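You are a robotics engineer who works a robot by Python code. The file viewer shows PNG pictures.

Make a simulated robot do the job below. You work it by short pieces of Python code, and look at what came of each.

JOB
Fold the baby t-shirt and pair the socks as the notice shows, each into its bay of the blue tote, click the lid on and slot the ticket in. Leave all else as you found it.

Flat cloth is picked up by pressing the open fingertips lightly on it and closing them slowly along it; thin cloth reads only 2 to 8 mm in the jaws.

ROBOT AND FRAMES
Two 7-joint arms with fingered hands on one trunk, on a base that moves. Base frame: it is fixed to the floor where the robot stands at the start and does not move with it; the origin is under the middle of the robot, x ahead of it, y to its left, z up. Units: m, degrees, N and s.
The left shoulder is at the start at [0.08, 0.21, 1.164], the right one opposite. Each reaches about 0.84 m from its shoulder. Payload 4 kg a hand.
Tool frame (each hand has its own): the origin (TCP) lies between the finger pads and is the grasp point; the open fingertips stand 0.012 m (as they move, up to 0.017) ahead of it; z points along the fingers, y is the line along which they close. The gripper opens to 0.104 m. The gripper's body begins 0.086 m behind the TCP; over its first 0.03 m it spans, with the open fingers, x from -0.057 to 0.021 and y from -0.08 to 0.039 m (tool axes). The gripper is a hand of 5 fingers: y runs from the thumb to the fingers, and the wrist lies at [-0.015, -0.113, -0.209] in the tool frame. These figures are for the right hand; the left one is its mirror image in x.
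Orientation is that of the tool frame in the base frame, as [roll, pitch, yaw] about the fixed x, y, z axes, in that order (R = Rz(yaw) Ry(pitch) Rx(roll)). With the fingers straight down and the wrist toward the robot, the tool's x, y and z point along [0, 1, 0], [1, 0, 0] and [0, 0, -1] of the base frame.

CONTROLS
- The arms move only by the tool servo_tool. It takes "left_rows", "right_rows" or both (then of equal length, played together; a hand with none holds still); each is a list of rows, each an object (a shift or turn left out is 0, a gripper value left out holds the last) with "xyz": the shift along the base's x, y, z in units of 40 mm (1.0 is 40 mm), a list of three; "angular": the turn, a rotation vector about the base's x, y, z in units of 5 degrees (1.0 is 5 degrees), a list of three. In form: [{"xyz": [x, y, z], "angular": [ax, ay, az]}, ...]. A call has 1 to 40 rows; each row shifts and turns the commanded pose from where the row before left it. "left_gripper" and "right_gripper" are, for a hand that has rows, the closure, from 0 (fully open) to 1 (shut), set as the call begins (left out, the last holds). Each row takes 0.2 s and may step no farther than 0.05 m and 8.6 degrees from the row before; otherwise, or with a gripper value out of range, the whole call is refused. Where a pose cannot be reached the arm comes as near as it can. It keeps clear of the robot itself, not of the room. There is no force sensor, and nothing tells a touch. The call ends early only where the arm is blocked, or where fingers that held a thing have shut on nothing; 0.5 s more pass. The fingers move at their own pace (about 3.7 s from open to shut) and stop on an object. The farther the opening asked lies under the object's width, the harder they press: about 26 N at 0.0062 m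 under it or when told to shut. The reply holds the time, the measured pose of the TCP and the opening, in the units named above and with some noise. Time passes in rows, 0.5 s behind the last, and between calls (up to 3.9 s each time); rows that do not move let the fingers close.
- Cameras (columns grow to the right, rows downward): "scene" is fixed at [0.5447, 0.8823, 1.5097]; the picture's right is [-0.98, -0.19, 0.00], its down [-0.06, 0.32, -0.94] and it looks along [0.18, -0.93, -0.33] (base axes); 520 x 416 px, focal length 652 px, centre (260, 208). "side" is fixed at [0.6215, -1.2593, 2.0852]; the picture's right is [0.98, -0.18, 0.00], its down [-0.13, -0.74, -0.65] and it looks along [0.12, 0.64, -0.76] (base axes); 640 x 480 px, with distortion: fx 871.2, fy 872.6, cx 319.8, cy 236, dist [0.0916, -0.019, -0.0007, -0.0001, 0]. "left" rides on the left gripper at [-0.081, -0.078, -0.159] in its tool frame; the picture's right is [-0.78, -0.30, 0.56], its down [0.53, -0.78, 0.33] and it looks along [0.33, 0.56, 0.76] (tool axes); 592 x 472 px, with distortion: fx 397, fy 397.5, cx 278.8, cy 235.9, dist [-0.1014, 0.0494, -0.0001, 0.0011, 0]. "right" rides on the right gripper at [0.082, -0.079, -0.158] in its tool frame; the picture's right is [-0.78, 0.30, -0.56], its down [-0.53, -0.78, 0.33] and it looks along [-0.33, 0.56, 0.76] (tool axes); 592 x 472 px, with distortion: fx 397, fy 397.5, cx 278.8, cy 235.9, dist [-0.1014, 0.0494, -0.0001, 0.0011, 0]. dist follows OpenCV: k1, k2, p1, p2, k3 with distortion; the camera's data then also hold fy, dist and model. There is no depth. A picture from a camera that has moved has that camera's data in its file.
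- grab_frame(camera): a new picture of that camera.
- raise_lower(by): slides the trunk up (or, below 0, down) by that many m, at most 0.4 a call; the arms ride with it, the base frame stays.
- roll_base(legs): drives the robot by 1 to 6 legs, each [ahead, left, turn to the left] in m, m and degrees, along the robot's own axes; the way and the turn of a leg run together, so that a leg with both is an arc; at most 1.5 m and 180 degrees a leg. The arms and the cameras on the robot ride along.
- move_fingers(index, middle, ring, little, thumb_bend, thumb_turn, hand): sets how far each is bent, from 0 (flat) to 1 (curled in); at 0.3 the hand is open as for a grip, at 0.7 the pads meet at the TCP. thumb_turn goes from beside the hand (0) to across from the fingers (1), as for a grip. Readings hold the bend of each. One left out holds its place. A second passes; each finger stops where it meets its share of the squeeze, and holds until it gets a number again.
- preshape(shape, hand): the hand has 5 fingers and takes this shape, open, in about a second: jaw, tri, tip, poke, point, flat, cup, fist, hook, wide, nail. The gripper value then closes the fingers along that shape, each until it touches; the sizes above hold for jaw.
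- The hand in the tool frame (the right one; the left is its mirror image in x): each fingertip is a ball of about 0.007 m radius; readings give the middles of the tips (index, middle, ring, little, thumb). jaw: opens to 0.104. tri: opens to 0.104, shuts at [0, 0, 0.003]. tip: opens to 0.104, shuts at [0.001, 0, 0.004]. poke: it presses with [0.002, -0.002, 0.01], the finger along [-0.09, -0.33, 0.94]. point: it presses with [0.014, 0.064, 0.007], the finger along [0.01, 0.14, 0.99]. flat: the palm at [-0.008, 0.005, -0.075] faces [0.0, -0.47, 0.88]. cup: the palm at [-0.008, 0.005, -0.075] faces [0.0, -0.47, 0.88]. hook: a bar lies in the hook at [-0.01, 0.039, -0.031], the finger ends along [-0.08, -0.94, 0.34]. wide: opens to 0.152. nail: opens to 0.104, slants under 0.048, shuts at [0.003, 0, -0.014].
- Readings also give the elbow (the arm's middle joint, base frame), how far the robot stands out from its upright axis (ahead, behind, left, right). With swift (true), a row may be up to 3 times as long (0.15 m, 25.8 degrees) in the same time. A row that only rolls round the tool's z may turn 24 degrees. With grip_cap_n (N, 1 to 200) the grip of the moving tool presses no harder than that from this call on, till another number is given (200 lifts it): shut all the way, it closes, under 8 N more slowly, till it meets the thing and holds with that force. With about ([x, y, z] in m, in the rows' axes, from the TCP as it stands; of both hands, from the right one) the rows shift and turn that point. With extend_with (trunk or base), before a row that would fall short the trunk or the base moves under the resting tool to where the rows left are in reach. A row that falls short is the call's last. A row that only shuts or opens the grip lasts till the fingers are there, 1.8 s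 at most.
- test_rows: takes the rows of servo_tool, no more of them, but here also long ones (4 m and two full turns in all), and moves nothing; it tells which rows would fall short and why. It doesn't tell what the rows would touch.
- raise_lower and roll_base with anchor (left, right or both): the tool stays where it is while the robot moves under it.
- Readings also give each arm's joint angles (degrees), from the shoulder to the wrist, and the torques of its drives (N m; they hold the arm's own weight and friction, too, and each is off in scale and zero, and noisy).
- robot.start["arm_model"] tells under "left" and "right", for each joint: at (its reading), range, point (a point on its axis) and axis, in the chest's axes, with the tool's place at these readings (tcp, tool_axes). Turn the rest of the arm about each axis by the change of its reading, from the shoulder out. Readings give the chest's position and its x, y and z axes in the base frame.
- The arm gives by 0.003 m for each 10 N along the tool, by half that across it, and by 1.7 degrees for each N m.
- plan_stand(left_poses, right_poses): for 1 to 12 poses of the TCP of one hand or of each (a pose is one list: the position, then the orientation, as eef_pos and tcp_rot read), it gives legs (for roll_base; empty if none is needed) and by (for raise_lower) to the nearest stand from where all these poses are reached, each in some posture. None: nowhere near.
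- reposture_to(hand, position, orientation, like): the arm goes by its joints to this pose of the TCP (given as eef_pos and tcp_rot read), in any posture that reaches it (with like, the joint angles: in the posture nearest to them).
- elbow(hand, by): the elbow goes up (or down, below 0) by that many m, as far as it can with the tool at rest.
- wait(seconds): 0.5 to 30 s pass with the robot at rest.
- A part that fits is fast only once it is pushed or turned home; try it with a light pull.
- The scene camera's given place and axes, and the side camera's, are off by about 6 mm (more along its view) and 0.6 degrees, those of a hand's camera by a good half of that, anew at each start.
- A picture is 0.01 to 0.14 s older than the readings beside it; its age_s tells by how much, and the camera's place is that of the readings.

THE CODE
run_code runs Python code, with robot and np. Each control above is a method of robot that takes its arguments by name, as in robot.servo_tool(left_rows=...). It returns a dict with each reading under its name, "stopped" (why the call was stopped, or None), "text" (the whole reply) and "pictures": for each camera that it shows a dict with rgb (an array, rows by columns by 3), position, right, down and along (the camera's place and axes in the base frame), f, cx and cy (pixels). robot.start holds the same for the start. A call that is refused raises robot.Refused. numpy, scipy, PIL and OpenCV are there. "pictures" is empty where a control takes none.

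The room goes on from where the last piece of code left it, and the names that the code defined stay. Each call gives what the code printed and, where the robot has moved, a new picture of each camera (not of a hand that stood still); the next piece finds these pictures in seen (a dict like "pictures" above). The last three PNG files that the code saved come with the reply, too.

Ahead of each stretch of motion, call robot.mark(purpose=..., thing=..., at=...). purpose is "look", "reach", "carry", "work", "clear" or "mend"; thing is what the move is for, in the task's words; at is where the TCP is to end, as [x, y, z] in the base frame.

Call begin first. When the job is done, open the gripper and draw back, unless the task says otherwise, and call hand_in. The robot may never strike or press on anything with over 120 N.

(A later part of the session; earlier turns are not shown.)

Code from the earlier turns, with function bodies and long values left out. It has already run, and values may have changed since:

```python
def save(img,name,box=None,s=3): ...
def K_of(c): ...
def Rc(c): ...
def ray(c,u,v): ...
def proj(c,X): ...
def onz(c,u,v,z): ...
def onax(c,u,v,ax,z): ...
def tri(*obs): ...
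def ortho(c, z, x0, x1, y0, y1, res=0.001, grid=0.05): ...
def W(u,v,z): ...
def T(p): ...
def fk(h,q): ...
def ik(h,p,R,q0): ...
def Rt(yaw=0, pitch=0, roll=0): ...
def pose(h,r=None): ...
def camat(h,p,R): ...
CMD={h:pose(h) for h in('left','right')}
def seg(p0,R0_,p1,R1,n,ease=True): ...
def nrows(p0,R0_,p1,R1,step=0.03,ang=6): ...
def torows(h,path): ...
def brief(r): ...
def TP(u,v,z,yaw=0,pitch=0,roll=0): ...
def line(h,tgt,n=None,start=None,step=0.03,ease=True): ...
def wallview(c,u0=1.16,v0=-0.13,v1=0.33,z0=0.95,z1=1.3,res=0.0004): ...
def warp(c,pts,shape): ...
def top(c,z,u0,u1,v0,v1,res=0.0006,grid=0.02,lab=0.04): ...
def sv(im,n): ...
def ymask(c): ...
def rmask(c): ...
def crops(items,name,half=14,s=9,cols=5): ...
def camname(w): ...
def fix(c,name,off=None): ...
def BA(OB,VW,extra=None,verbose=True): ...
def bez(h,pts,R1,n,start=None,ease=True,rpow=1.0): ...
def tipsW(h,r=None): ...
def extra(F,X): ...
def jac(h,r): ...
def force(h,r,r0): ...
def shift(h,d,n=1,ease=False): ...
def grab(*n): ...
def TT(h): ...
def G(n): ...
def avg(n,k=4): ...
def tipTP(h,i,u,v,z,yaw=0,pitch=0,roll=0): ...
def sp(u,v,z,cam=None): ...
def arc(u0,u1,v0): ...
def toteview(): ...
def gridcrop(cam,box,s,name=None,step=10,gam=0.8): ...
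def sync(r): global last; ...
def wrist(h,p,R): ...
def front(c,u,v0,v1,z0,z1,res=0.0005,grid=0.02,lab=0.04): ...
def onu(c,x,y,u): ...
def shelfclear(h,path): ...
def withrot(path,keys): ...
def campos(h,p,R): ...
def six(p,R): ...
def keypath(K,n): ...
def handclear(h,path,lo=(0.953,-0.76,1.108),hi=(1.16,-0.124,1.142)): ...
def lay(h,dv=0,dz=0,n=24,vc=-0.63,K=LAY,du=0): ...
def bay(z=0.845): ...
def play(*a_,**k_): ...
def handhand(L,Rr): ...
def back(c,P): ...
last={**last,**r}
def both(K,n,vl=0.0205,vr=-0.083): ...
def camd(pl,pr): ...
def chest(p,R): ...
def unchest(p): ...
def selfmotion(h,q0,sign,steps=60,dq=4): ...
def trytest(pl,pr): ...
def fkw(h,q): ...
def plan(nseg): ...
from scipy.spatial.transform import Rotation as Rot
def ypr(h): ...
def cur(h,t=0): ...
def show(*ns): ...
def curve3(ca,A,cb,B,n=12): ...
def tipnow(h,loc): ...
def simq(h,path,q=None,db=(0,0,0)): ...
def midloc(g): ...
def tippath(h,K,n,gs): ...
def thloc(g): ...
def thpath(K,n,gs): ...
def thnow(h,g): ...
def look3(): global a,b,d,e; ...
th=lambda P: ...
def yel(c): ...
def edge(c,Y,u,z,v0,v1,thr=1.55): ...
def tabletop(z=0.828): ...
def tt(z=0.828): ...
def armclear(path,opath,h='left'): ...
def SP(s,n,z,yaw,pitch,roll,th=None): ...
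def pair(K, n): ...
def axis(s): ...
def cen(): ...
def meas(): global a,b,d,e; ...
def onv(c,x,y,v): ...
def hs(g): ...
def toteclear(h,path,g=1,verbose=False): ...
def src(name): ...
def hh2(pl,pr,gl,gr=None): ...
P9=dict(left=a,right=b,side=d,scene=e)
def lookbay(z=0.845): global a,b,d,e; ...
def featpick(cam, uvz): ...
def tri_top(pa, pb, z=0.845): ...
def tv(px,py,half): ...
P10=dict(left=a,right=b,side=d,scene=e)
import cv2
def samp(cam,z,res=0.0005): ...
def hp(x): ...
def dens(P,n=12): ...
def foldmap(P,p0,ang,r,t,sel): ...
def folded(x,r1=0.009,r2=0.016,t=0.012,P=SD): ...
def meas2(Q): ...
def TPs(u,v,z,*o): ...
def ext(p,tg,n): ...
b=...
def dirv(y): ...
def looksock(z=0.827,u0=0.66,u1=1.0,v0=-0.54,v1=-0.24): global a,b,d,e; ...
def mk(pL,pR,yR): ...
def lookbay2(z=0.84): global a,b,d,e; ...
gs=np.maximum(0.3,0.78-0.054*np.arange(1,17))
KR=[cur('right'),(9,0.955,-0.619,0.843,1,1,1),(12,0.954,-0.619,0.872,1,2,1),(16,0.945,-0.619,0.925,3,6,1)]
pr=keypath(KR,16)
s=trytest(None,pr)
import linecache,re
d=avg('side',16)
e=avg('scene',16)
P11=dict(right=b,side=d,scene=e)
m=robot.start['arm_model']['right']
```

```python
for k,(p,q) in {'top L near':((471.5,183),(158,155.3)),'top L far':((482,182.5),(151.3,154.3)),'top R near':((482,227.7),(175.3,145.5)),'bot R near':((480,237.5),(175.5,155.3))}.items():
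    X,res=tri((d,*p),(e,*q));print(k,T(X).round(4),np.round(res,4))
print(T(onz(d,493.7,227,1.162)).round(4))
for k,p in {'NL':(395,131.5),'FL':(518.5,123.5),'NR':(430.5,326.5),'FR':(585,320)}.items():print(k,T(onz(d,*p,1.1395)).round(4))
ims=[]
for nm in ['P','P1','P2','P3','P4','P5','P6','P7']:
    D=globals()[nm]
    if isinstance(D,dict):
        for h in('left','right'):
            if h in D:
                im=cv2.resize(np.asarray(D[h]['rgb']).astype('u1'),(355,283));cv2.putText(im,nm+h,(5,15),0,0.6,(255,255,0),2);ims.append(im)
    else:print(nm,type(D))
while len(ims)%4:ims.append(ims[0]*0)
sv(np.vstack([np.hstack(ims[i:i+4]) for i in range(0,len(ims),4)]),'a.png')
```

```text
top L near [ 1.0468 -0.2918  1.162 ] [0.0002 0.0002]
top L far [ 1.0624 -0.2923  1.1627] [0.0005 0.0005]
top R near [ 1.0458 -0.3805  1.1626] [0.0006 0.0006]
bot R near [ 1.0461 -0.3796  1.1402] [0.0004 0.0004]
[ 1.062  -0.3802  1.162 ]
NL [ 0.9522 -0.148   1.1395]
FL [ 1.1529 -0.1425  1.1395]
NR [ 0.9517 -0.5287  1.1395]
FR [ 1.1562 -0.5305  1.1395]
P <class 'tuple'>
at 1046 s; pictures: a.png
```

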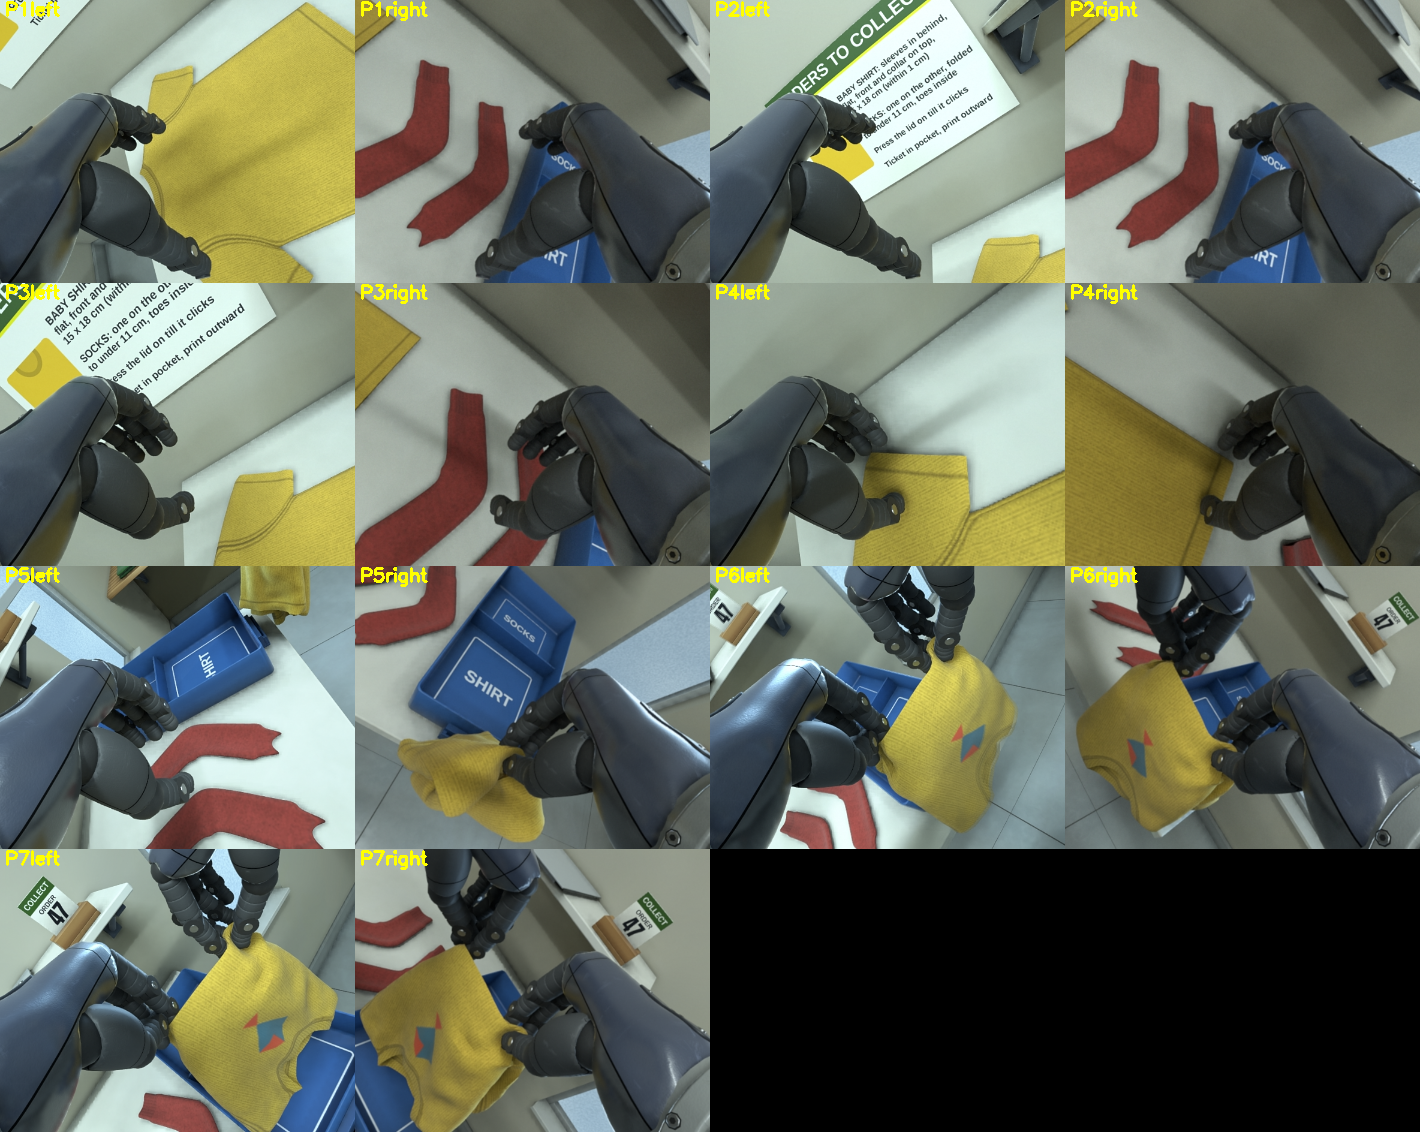

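```python
S0=robot.start['pictures'];print(S0.keys())
save(np.hstack([S0['left']['rgb'],S0['right']['rgb']]),'a.png',None,1.3)
def rpy(R):return Rot.from_matrix(R).as_euler('xyz',degrees=True).tolist()
def PL(*x):p,R=TP(*x);return p.tolist()+rpy(R)
for pit in(0,10,15):
    t=robot.plan_stand(right_poses=[PL(1.054,-0.331,1.157,0,pit,0),PL(1.054,-0.331,1.18,0,pit,0)]);print(pit,t['text'][:300])
print([T(onz(d,*p,z)).round(3) for p in((170,478),(118,425)) for z in(0.2,0.3)])
```

```text
dict_keys(['scene', 'right', 'left', 'side'])
0 legs: [[0.225, 0.15, 0.0]]
by: 0.0
10 legs: [[0.15, 0.075, 0.0]]
by: 0.1
15 legs: [[0.15, 0.15, 0.0]]
by: 0.0
[array([ 0.485, -0.257,  0.2  ]), array([ 0.499, -0.306,  0.3  ]), array([ 0.354, -0.113,  0.2  ]), array([ 0.376, -0.17 ,  0.3  ])]
at 1046 s; pictures: scene, side, a.png
```

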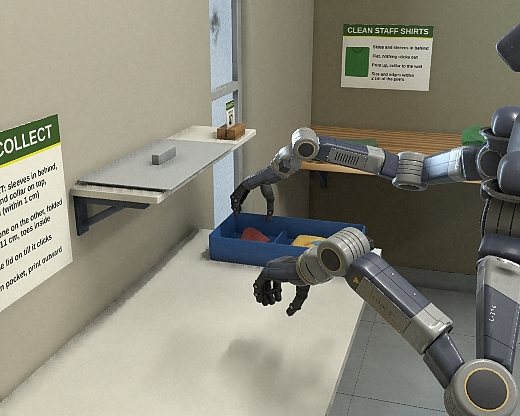

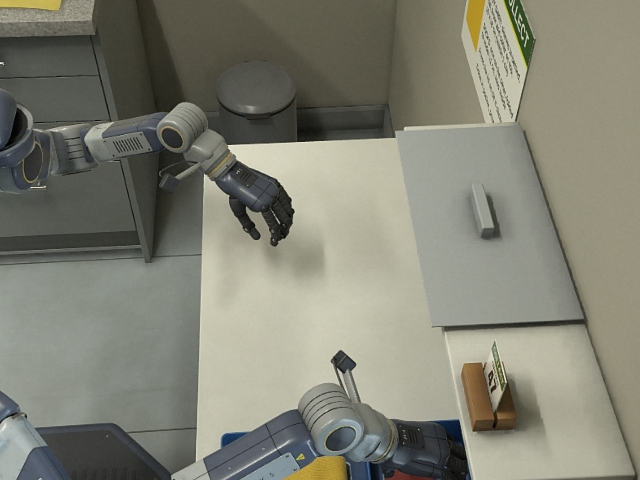

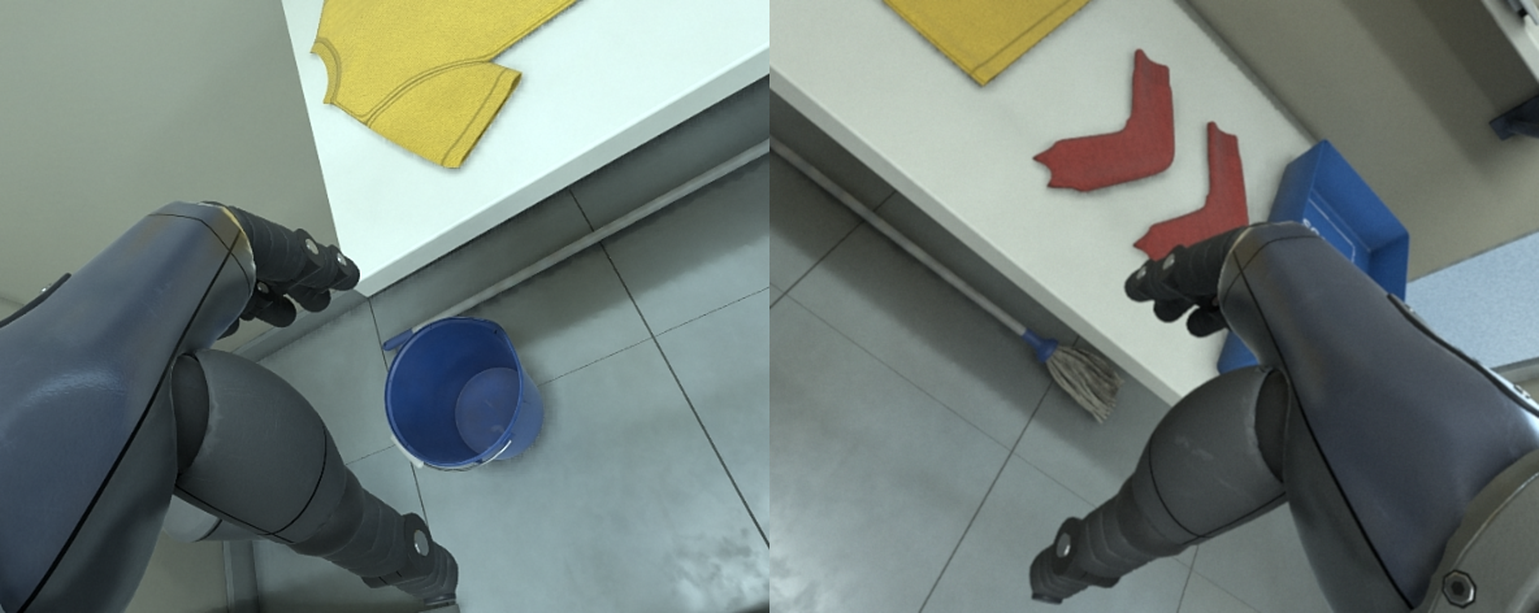

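```python
sl,sr=S0['left'],S0['right']
print('mop',[T(onz(sr,(x-770)/1.3,y/1.3,0.015)).round(3).tolist() for x,y in((775,145),(1030,335),(1098,422),(1122,375))])
print('bucket',[T(onz(sl,x/1.3,y/1.3,z)).round(3).tolist() for x,y,z in((492,410,0.01),(540,425,0.01),(455,392,0.25),(455,468,0.25),(520,380,0.25))])
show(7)
print(last['chest position'],T(last['chest position']))
```

```text
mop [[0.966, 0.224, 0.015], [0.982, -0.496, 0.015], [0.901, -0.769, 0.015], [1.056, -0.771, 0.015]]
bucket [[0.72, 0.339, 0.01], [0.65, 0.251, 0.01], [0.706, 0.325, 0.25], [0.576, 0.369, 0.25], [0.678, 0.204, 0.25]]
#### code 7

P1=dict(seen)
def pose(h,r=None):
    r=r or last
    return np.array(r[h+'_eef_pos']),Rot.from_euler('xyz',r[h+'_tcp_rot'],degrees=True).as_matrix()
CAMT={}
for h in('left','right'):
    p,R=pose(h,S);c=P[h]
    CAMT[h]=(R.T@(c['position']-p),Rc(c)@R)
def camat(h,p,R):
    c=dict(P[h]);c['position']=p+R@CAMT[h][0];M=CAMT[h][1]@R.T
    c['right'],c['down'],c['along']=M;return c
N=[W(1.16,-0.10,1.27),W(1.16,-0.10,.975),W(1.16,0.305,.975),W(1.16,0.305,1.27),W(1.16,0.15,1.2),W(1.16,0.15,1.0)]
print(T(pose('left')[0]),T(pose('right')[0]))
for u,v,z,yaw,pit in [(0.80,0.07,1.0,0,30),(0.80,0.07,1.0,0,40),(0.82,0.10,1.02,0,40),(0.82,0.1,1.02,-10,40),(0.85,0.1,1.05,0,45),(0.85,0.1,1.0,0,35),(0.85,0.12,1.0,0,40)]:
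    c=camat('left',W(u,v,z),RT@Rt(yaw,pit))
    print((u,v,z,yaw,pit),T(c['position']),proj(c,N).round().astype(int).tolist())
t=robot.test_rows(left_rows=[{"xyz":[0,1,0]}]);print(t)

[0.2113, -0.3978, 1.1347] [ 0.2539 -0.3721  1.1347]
at 1046 s; pictures: none, as the robot has not moved
```

```python
def rimview(c,z,u0,u1,v0,v1,res=0.00025):
    im=top(c,z,u0,u1,v0,v1,res=res,grid=0.01,lab=0.02).astype('f4');return (255*(np.clip(im,0,255)/255)**0.65).astype('u1')
zr=0.890
sv(np.hstack([rimview(P10['left'],zr,0.64,0.76,-0.75,-0.51),rimview(P10['right'],zr,0.64,0.76,-0.75,-0.51)]),'a.png')
sv(np.hstack([rimview(P10['left'],zr,0.93,1.05,-0.75,-0.51),rimview(P10['right'],zr,0.93,1.05,-0.75,-0.51)]),'b.png')
sv(np.hstack([rimview(P11['right'],zr,0.88,1.05,-0.75,-0.51),rimview(P9['right'],zr,0.88,1.05,-0.75,-0.51)]),'c.png')
```

```text
at 1046 s; pictures: a.png, b.png, c.png
```

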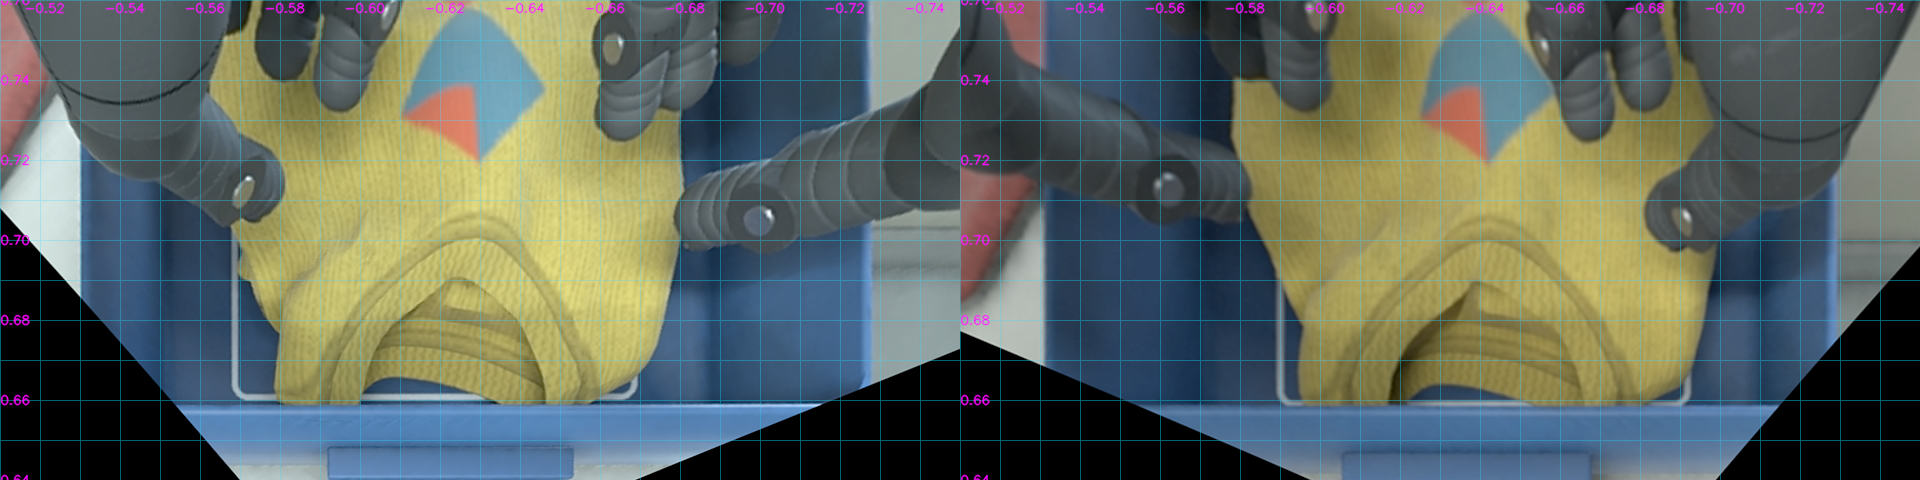

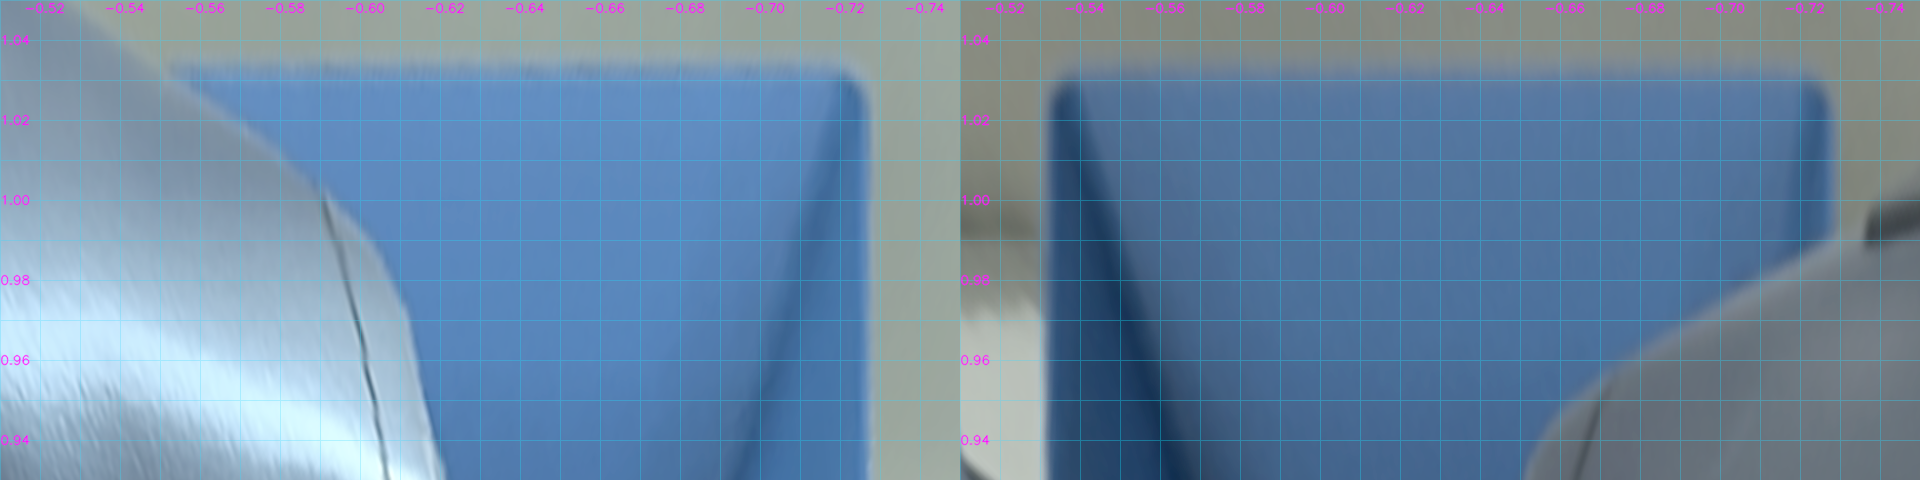

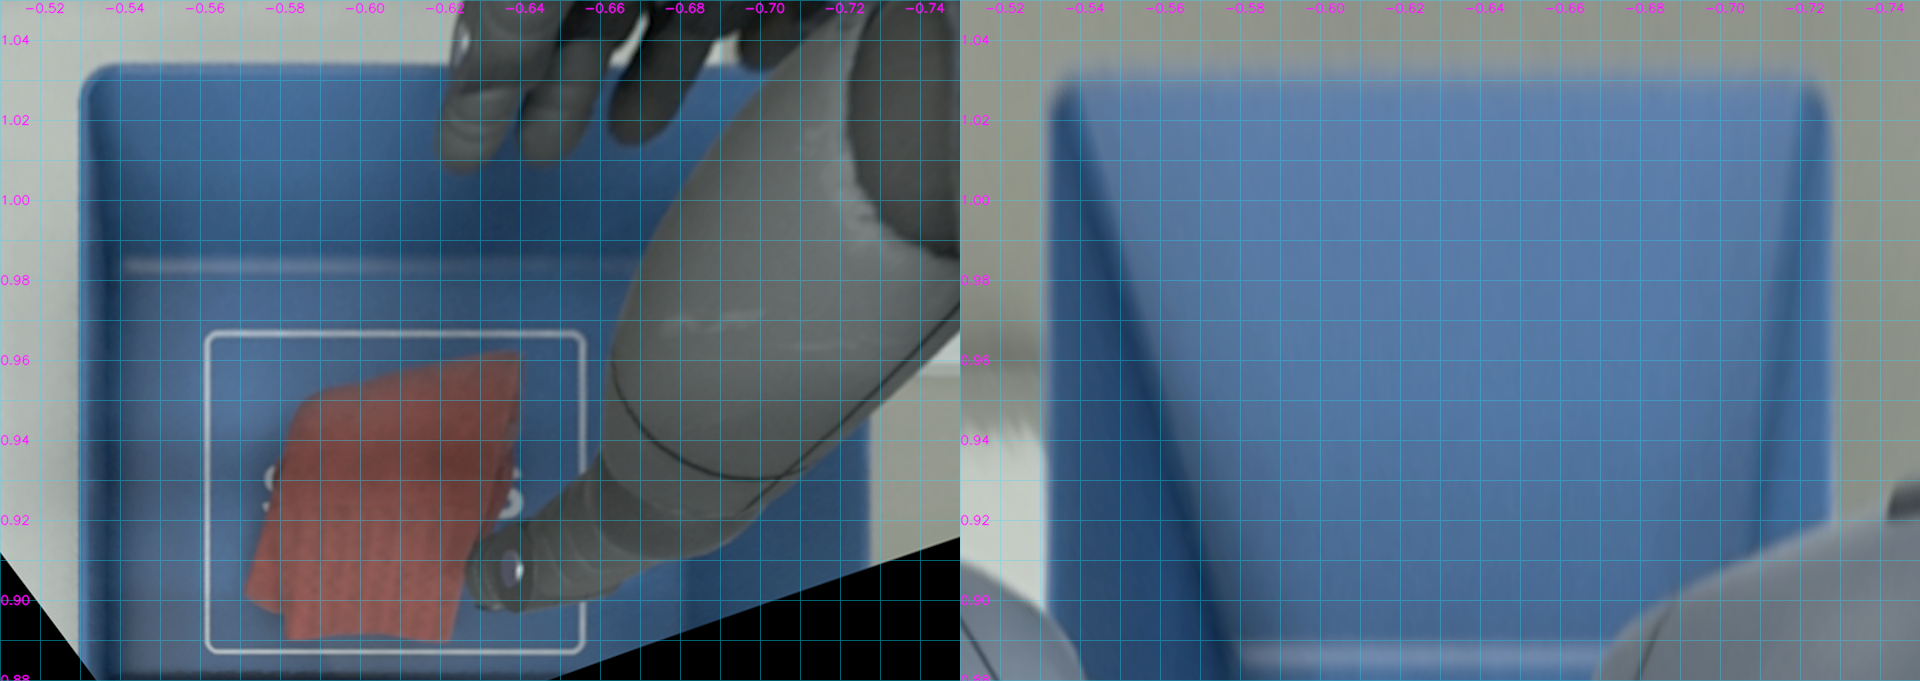

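```python
KLid=[(0,0.735,-0.165,0.92,-32,16,-2)]
def lidpath(pit=0):
    K=[(0,0.90,-0.338,1.21,-8,14,0),(4,1.02,-0.338,1.205,-2,5,0),(8,1.054,-0.338,1.154,0,pit,0),(10,1.05,-0.338,1.18,0,pit,0),(16,0.84,-0.35,1.175,0,pit,0),(22,0.80,-0.44,1.03,-5,pit,0),(30,0.82,-0.58,0.98,-65,pit,0),(35,0.846,-0.6295,0.94,-90,pit,0),(38,0.846,-0.6295,0.895,-90,pit,0)]
    return keypath(K,38)
park=(0.70,-0.855,0.975,38,14,0)
for db in((0.07,-0.15,0.2),(0.09,-0.14,0.15),(0.06,-0.15,0.25)):
    dW=W(*db)
    pre=line('left',(TP(0.90,-0.338,1.21,-8,14,0)[0]-dW,TP(0,0,0,-8,14,0)[1]),n=8)
    q=simq('left',pre)[-1,:7];Q=simq('left',lidpath(),q,db);print(db);print(Q[[0,7,15,21,29,37]].round(0),Q[:,7].max().round(4))
    prr=line('right',TP(*park),n=10);q=simq('right',prr)[-1,:7]
    for s_ in np.linspace(0.1,1,10):q=simq('right',[TP(*park)],q,np.array(db)*s_)[-1,:7]
    print('right',q.round(0))
for pk_ in(park,(0.70,-0.855,0.975,50,14,0),(0.68,-0.84,0.96,45,25,0)):
    c=camat('right',*TP(*pk_));print(pk_,T(c['position']).round(3),np.round(proj(c,np.array([W(0.656,-0.7295,0.889),W(0.656,-0.5295,0.889),W(0.85,-0.7295,0.889),W(1.036,-0.7295,0.889)]))).tolist())
```

```text
(0.07, -0.15, 0.2)
[[ 40.  74. -61.  92.  45. -78.  33.   0.]
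 [ 18.  82. -61.  46.  49. -70.  22.   0.]
 [ 42.  72. -63. 106.  47. -97.  47.   0.]
 [ 38.  54. -86. 109.  24. -84.  58.   0.]
 [ 19.  61. -85.  79.  65. -52.  -8.   0.]
 [ -3.  58. -74.  40.  91. -53. -63.   0.]] 0.0001
right [105.  13. -60. 102.  62. -94. -70.]
(0.09, -0.14, 0.15)
[[  39.   82.  -58.   94.   51.  -84.   36.    0.]
 [  20.   86.  -61.   51.   52.  -76.   26.    0.]
 [  40.   80.  -59.  108.   56. -102.   51.    0.]
 [  34.   63.  -83.  114.   33.  -92.   64.    0.]
 [  19.   66.  -84.   86.   65.  -57.   -0.    0.]
 [   1.   61.  -77.   53.   87.  -56.  -50.    0.]] 0.0001
right [105.  19. -57. 108.  68. -99. -62.]
(0.06, -0.15, 0.25)
[[ 40.  67. -63.  90.  39. -73.  31.   0.]
 [ 17.  77. -60.  41.  46. -64.  21.   0.]
 [ 43.  63. -67. 105.  39. -91.  44.   0.]
 [ 40.  45. -88. 102.  17. -78.  53.   0.]
 [ 17.  57. -87.  71.  66. -46. -14.   0.]
 [-12.  57. -68.  22.  97. -51. -77.   0.]] 0.0001
right [105.  10. -61.  94.  59. -88. -78.]
Traceback (most recent call last):
  File "code360", line 14, in <module>
    c=camat('right',*TP(*pk_));print(pk_,T(c['position']).round(3),np.round(proj(c,np.array([W(0.656,-0.7295,0.889),W(0.656,-0.5295,0.889),W(0.85,-0.7295,0.889),W(1.036,-0.7295,0.889)]))).tolist())
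  File "code7", line 11, in camat
    c=dict(P[h]);c['position']=p+R@CAMT[h][0];M=CAMT[h][1]@R.T
           ~^^^
TypeError: tuple indices must be integers or slices, not str
at 1046 s; pictures: none, as the robot has not moved
```

```python
def camat(h,p,R):
    c=dict(P10[h]);M=Rc(c)@CAMR[h][1];off=CAMR[h][1].T@(c['position']-CAMR[h][0])
    c['position']=p+R@off;c['right'],c['down'],c['along']=M@R.T;return c
CAMR={'left':TP(0.7295,-0.581,0.8941,-32,6,-3),'right':TP(0.7227,-0.6797,0.8934,32,6,3)}
def lidpath(pit=0):
    K=[(0,0.88,-0.36,1.205,12,18,0),(4,1.02,-0.338,1.205,3,6,0),(8,1.054,-0.334,1.154,0,pit,0),(10,1.05,-0.334,1.18,0,pit,0),(16,0.845,-0.38,1.175,3,pit,0),(22,0.82,-0.49,1.03,10,pit,0),(30,0.835,-0.60,0.98,65,pit,0),(35,0.846,-0.6295,0.94,90,pit,0),(38,0.846,-0.6295,0.895,90,pit,0)]
    return keypath(K,38)
for db in((0.10,0.05,0.15),(0.10,0.09,0.15),(0.11,0.04,0.12),(0.09,0.07,0.18)):
    dW=W(*db)
    pre=line('right',(W(0.88,-0.36,1.205)-dW,TP(0,0,0,12,18,0)[1]),n=8)
    q=simq('right',pre)[-1,:7];Q=simq('right',lidpath(),q,db);print(db);print(Q[[0,7,15,21,29,37]].round(0),Q[:,7].max().round(4))
    Q=simq('right',keypath([(0,0.88,-0.36,1.205,12,18,0),(1,0.9,-0.64,1.28,0,15,0),(2,1.01,-0.64,1.21,0,10,0)],10),q,db);print('ticket',Q[-1].round(3))
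    q=np.array(last['left_joint angles'],float)
    for s_ in np.linspace(0.1,1,10):q=simq('left',[CMD['left']],q,np.array([0,0,db[2]])*s_)[-1,:7]
    print('left anchored in z',q.round(0))
```

```text
(0.1, 0.05, 0.15)
[[  20.   83.  -63.   95.   41.  -88.   52.    0.]
 [  -1.   89.  -63.   42.   46.  -78.   39.    0.]
 [  22.   82.  -60.  103.   51. -106.   60.    0.]
 [  57.   58.  -81.  117.   40.  -82.   39.    0.]
 [  68.   61.  -77.   84.   90.  -77.  -56.    0.]
 [  56.   60.  -77.   56.   95.  -85.  -95.    0.]] 0.0001
ticket [ 44.342  81.179 -50.842  72.527  53.249 -77.981  15.286   0.   ]
left anchored in z [ 89.  33. -93. 101.  58. -50. -29.]
(0.1, 0.09, 0.15)
[[  27.   82.  -62.   98.   44.  -87.   49.    0.]
 [   6.   88.  -63.   48.   47.  -78.   37.    0.]
 [  29.   81.  -59.  106.   53. -105.   56.    0.]
 [  64.   57.  -80.  116.   44.  -80.   31.    0.]
 [  69.   61.  -74.   79.   91.  -81.  -62.    0.]
 [  56.   61.  -75.   50.   95.  -89. -101.    0.]] 0.0001
ticket [ 47.487  81.739 -50.26   68.806  56.499 -76.123   9.391   0.   ]
left anchored in z [ 89.  33. -93. 101.  58. -50. -29.]
(0.11, 0.04, 0.12)
[[  18.   88.  -61.   94.   44.  -92.   53.    0.]
 [  -2.   92.  -63.   43.   47.  -81.   39.    0.]
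 [  19.   86.  -57.  102.   54. -110.   62.    0.]
 [  53.   62.  -76.  119.   44.  -88.   42.    0.]
 [  68.   61.  -72.   89.   88.  -81.  -51.    0.]
 [  58.   60.  -75.   64.   93.  -88.  -89.    0.]] 0.0001
ticket [ 43.298  84.061 -48.327  73.548  53.779 -82.356  16.643   0.   ]
left anchored in z [ 87.  35. -90. 105.  58. -53. -24.]
(0.09, 0.07, 0.18)
[[  24.   79.  -65.   96.   38.  -84.   50.    0.]
 [   2.   86.  -63.   43.   45.  -74.   37.    0.]
 [  26.   77.  -63.  104.   47. -102.   57.    0.]
 [  62.   55.  -85.  113.   38.  -76.   34.    0.]
 [  67.   61.  -79.   77.   91.  -74.  -62.    0.]
 [  52.   60.  -78.   46.   98.  -84. -103.    0.]] 0.0001
ticket [ 45.94   78.799 -53.268  69.893  53.836 -72.936  12.279   0.   ]
left anchored in z [ 91.  31. -97.  97.  59. -46. -34.]
at 1046 s; pictures: none, as the robot has not moved
```

```python
db=np.array([0.10,0.08,0.16])
pr=keypath([cur('right'),(4,0.87,-0.58,0.95,7,12,1),(9,0.785,-0.435,1.045,10,16,0)],9)
pl=line('left',TP(0.69,-0.15,0.925,-32,18,-2),n=9)
s=trytest(pl,pr);fin=[(pr[-1][0]+W(db[0],db[1],z_),pr[-1][1]) for z_ in(0,0.04,0.08,0.12,0.16)]
print(s,handclear('right',pr),handclear('right',fin),hh2(pl,pr,0.75,0.4),simq('left',pl)[-1].round(0))
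if 'every' in s and handclear('right',pr)>0.01 and handclear('right',fin)>0.015 and simq('left',pl)[:,1].min()>10:
    robot.mark(purpose="reach",thing="lid",at=W(1.054,-0.334,1.154).tolist())
    r=play(left=pl,right=pr,rg=0.6,quiet=True)
    sync(robot.roll_base(legs=[[0.10,0.08,0]]))
    sync(robot.raise_lower(by=0.16))
    b=avg('right',5);sv(rimview(b,1.1625,0.93,1.17,-0.55,-0.12,res=0.0004),'a.png')
```

```text
every row is in reach 0.044 0.026 0.222 [ 88.  46. -75. 122.  68. -68. -12.   0.]
t=1049.9 stopped=None
 left T=[ 0.7904 -0.0705  0.9257] cmd=[ 0.7904 -0.0705  0.9257] gap=0.0273 elbowT=[0.419 0.13  0.923] q=[88.1, 45.9, -75.5, 122.1, 68.2, -67.7, -12.0]
 right T=[ 0.8842 -0.3564  1.0459] cmd=[ 0.8842 -0.3564  1.0459] gap=0.0416 elbowT=[ 0.678 -0.662  1.074] q=[29.4, 79.8, -63.4, 108.8, 41.2, -90.0, 53.9]
base [ 0.3523 -0.2901  0.    ] -6.2 [-0.51, 0.33]
t=1052.4 stopped=None
 left T=[ 0.7914 -0.07    1.0851] cmd=[ 0.7914 -0.07    1.0851] gap=0.0273 elbowT=[0.418 0.129 1.083] q=[88.2, 45.6, -75.6, 121.9, 68.1, -67.7, -12.3]
 right T=[ 0.8852 -0.3557  1.205 ] cmd=[ 0.8852 -0.3557  1.205 ] gap=0.0416 elbowT=[ 0.678 -0.662  1.234] q=[29.5, 79.7, -63.7, 108.8, 41.1, -89.8, 54.0]
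base [ 0.3522 -0.2901  0.    ] -6.2 [-0.67, 0.17]
at 1052 s; pictures: scene, right, left, side, a.png
```

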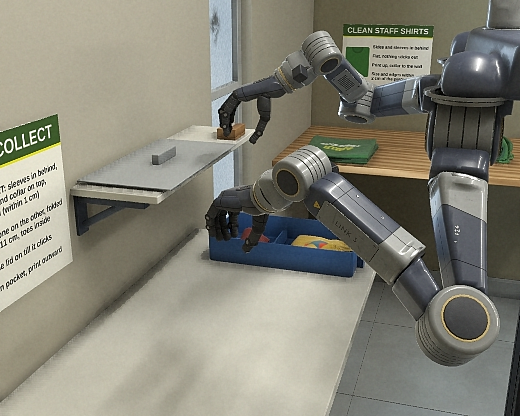

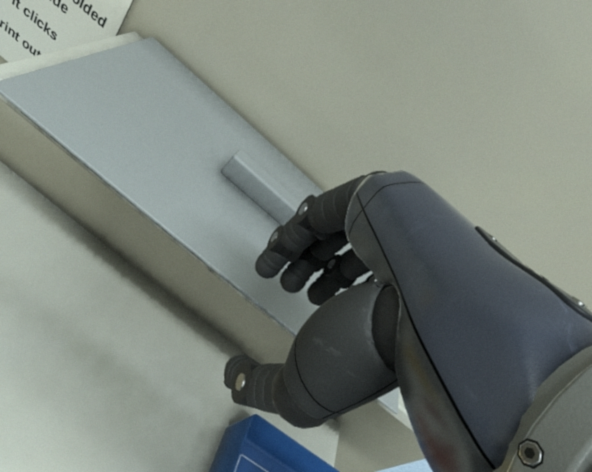

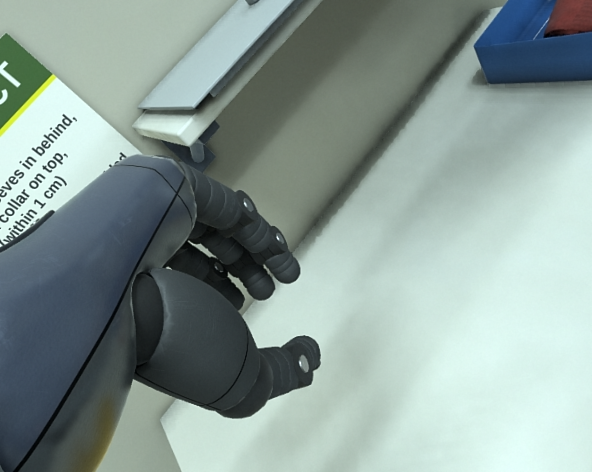

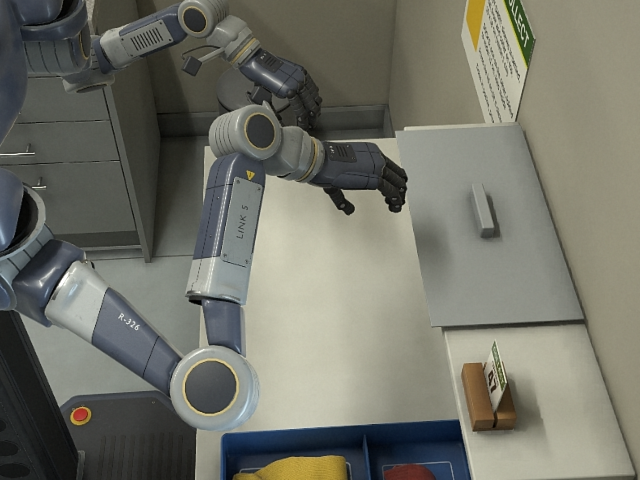

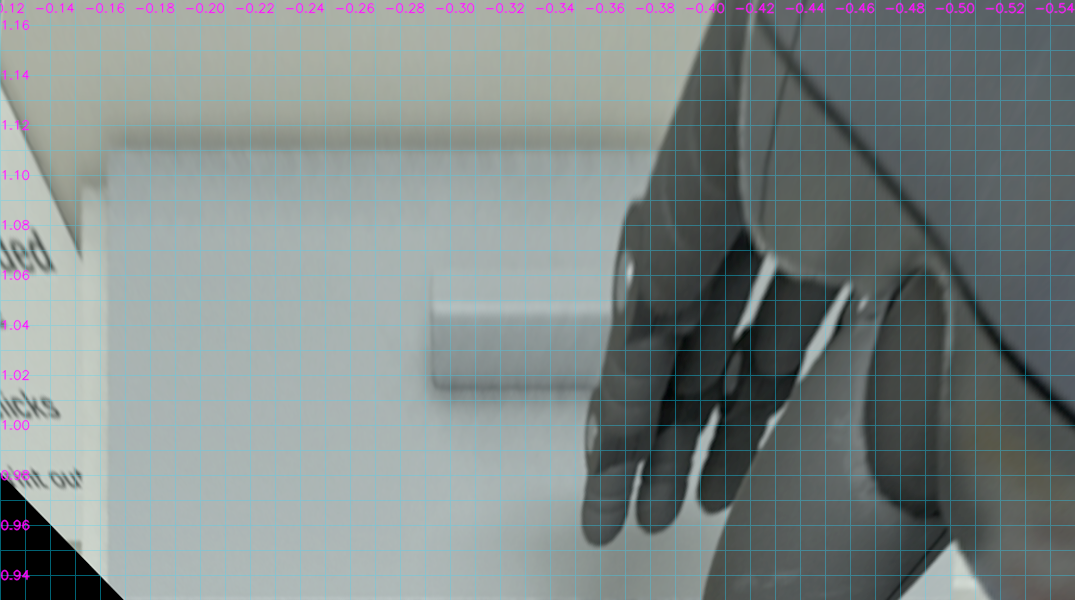

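```python
a=avg('left',6);gridcrop(a,(120,0,330,170),6,'b.png',step=10,gam=0.8)
gH=(1.054,-0.334,1.1545)
pr=keypath([cur('right'),(6,1.015,-0.338,1.208,3,7,0),(9,1.051,-0.334,1.195,0,2,0),(13,*gH,0,0,0)],13)
s=trytest(None,pr);print(s,simq('right',pr)[-1].round(0))
if 'every' in s:
    r=play(right=pr)
    print(T(tipsW('right')).round(4))
    b=avg('right',5);d=avg('side',8);e=avg('scene',8)
    sv(np.hstack([gridcrop(d,(440,160,540,260),7),gridcrop(e,(120,100,220,200),7)]),'a.png')
```

```text
every row is in reach [  5.  87. -64.  47.  46. -77.  38.   0.]
t=1055.5 stopped=None
 left T=[ 0.7907 -0.0698  1.0854] cmd=[ 0.7914 -0.07    1.0851] gap=0.0273 elbowT=[0.418 0.13  1.082] q=[88.2, 45.8, -75.4, 122.2, 68.3, -67.9, -12.0]
 right T=[ 1.0542 -0.3341  1.1545] cmd=[ 1.054  -0.334   1.1545] gap=0.0416 elbowT=[ 0.728 -0.544  1.271] q=[4.5, 87.1, -63.7, 47.5, 46.3, -77.7, 38.3]
[[ 1.0817 -0.3287  1.1498]
 [ 1.0822 -0.3462  1.1518]
 [ 1.0822 -0.3623  1.1544]
 [ 1.0843 -0.376   1.1666]
 [ 1.0252 -0.3343  1.1517]]
at 1056 s; pictures: scene, right, side, b.png, a.png
```

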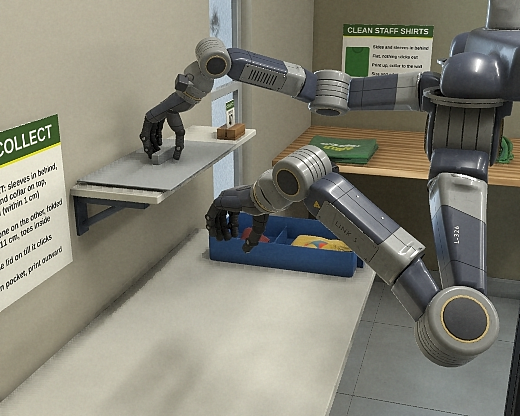

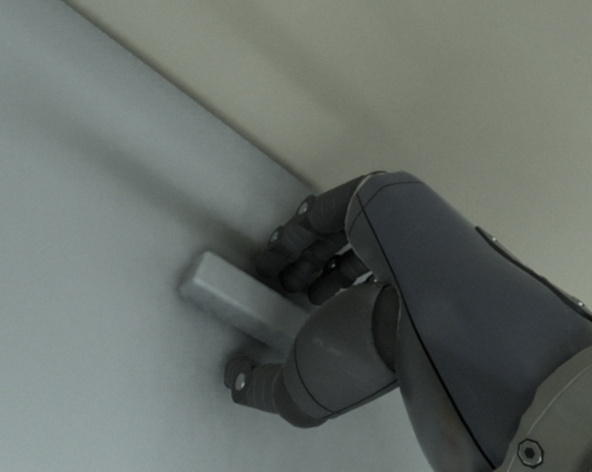

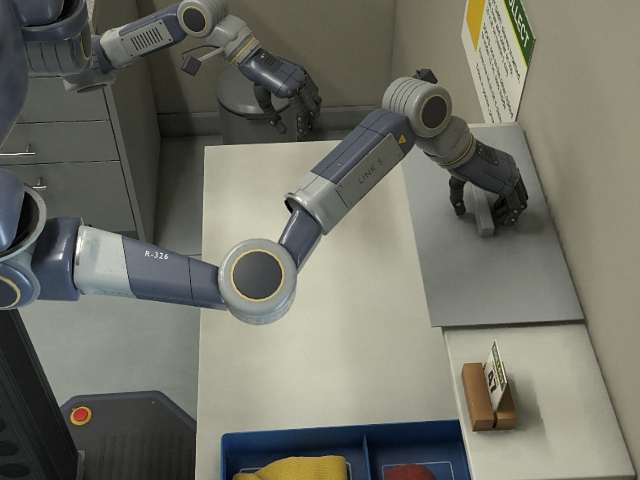

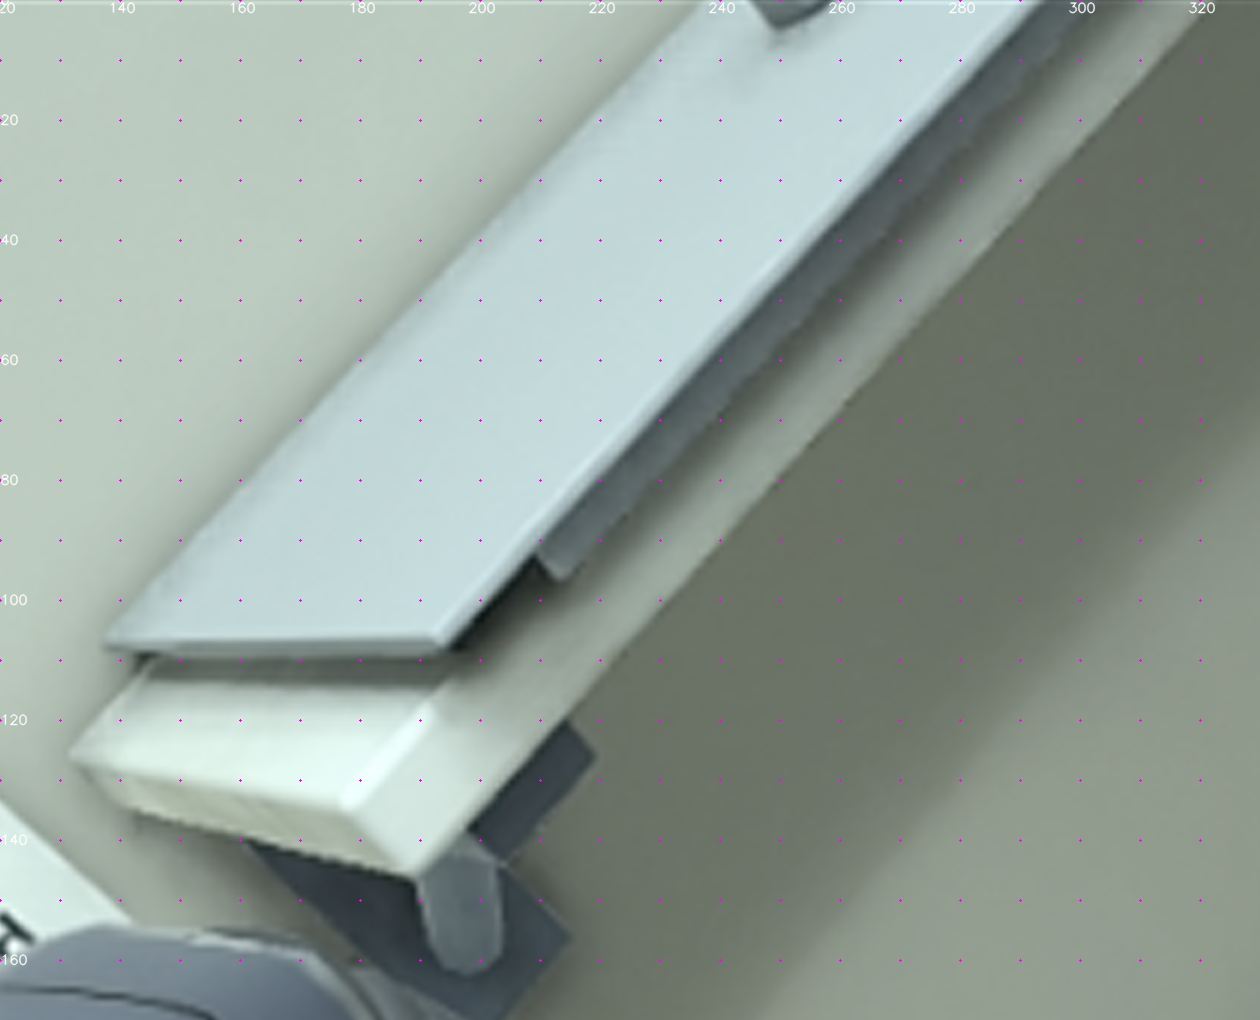

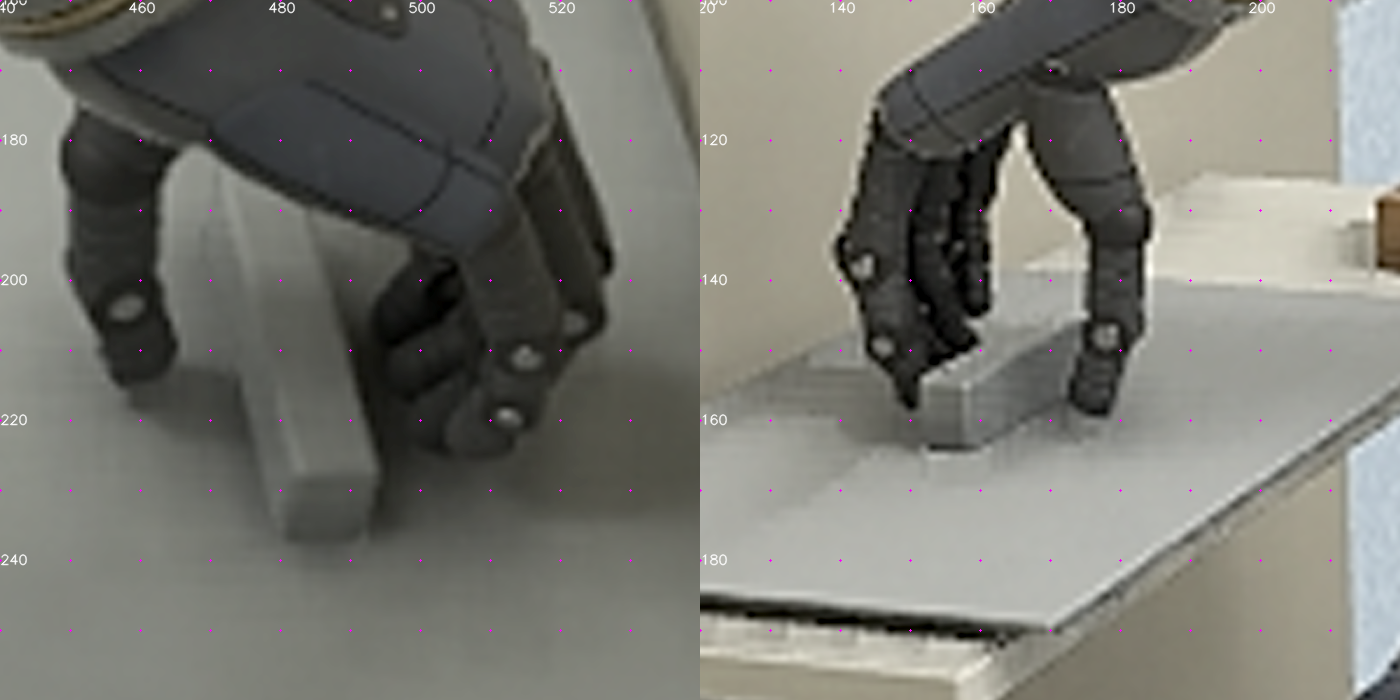

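```python
r=play(right=[CMD['right']]*8,rg=1)
print(T(tipsW('right')).round(4));refL=dict(last)
b0=avg('right',5);CG=pose('right')
if 0.009<r['right_finger_gap']<0.02:
    robot.mark(purpose="carry",thing="lid",at=W(0.846,-0.6295,0.907).tolist())
    r=play(right=keypath([cur('right'),(4,1.046,-0.334,1.178,0,0,0)],4))
    print(force('right',r,refL).round(1),ypr('right'),Rot.from_matrix(pose('right')[1]@CMD['right'][1].T).as_rotvec(degrees=True).round(2))
    a,b,d,e=avg('left',5),avg('right',5),avg('side',10),avg('scene',8)
    sv(np.hstack([gridcrop(d,(380,90,620,340),3.2),gridcrop(e,(60,90,270,220),4.2)[:800] if False else cv2.resize(gridcrop(e,(60,60,270,240),4.4),(933,800))]),'a.png')
    save(np.hstack([b0['rgb'],b['rgb']]),'b.png',None,1.3)
```

```text
t=1058.6 stopped=None
 left T=[ 0.7907 -0.0698  1.0855] cmd=[ 0.7914 -0.07    1.0851] gap=0.0273 elbowT=[0.418 0.13  1.082] q=[88.2, 45.8, -75.4, 122.2, 68.3, -67.9, -12.0]
 right T=[ 1.054  -0.3344  1.1549] cmd=[ 1.054  -0.334   1.1545] gap=0.01 elbowT=[ 0.727 -0.544  1.271] q=[4.6, 87.1, -63.7, 47.7, 46.3, -77.7, 38.2]
[[ 1.0663 -0.3272  1.1516]
 [ 1.0661 -0.3446  1.1509]
 [ 1.0656 -0.3614  1.1552]
 [ 1.0639 -0.3757  1.1686]
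 [ 1.0397 -0.3337  1.1526]]
t=1059.7 stopped=None
 left T=[ 0.7908 -0.0697  1.0855] cmd=[ 0.7914 -0.07    1.0851] gap=0.0273 elbowT=[0.418 0.13  1.082] q=[88.2, 45.8, -75.4, 122.2, 68.3, -67.9, -12.0]
 right T=[ 1.0455 -0.334   1.1784] cmd=[ 1.046 -0.334  1.178] gap=0.0097 elbowT=[ 0.729 -0.546  1.281] q=[5.0, 89.0, -62.4, 49.5, 46.8, -81.0, 38.5]
[-0.8 -0.3 -2.1] (np.float64(-0.0), np.float64(-0.0), np.float64(0.0)) [-0.2   0.02 -0.07]
at 1060 s; pictures: scene, right, side, a.png, b.png
```

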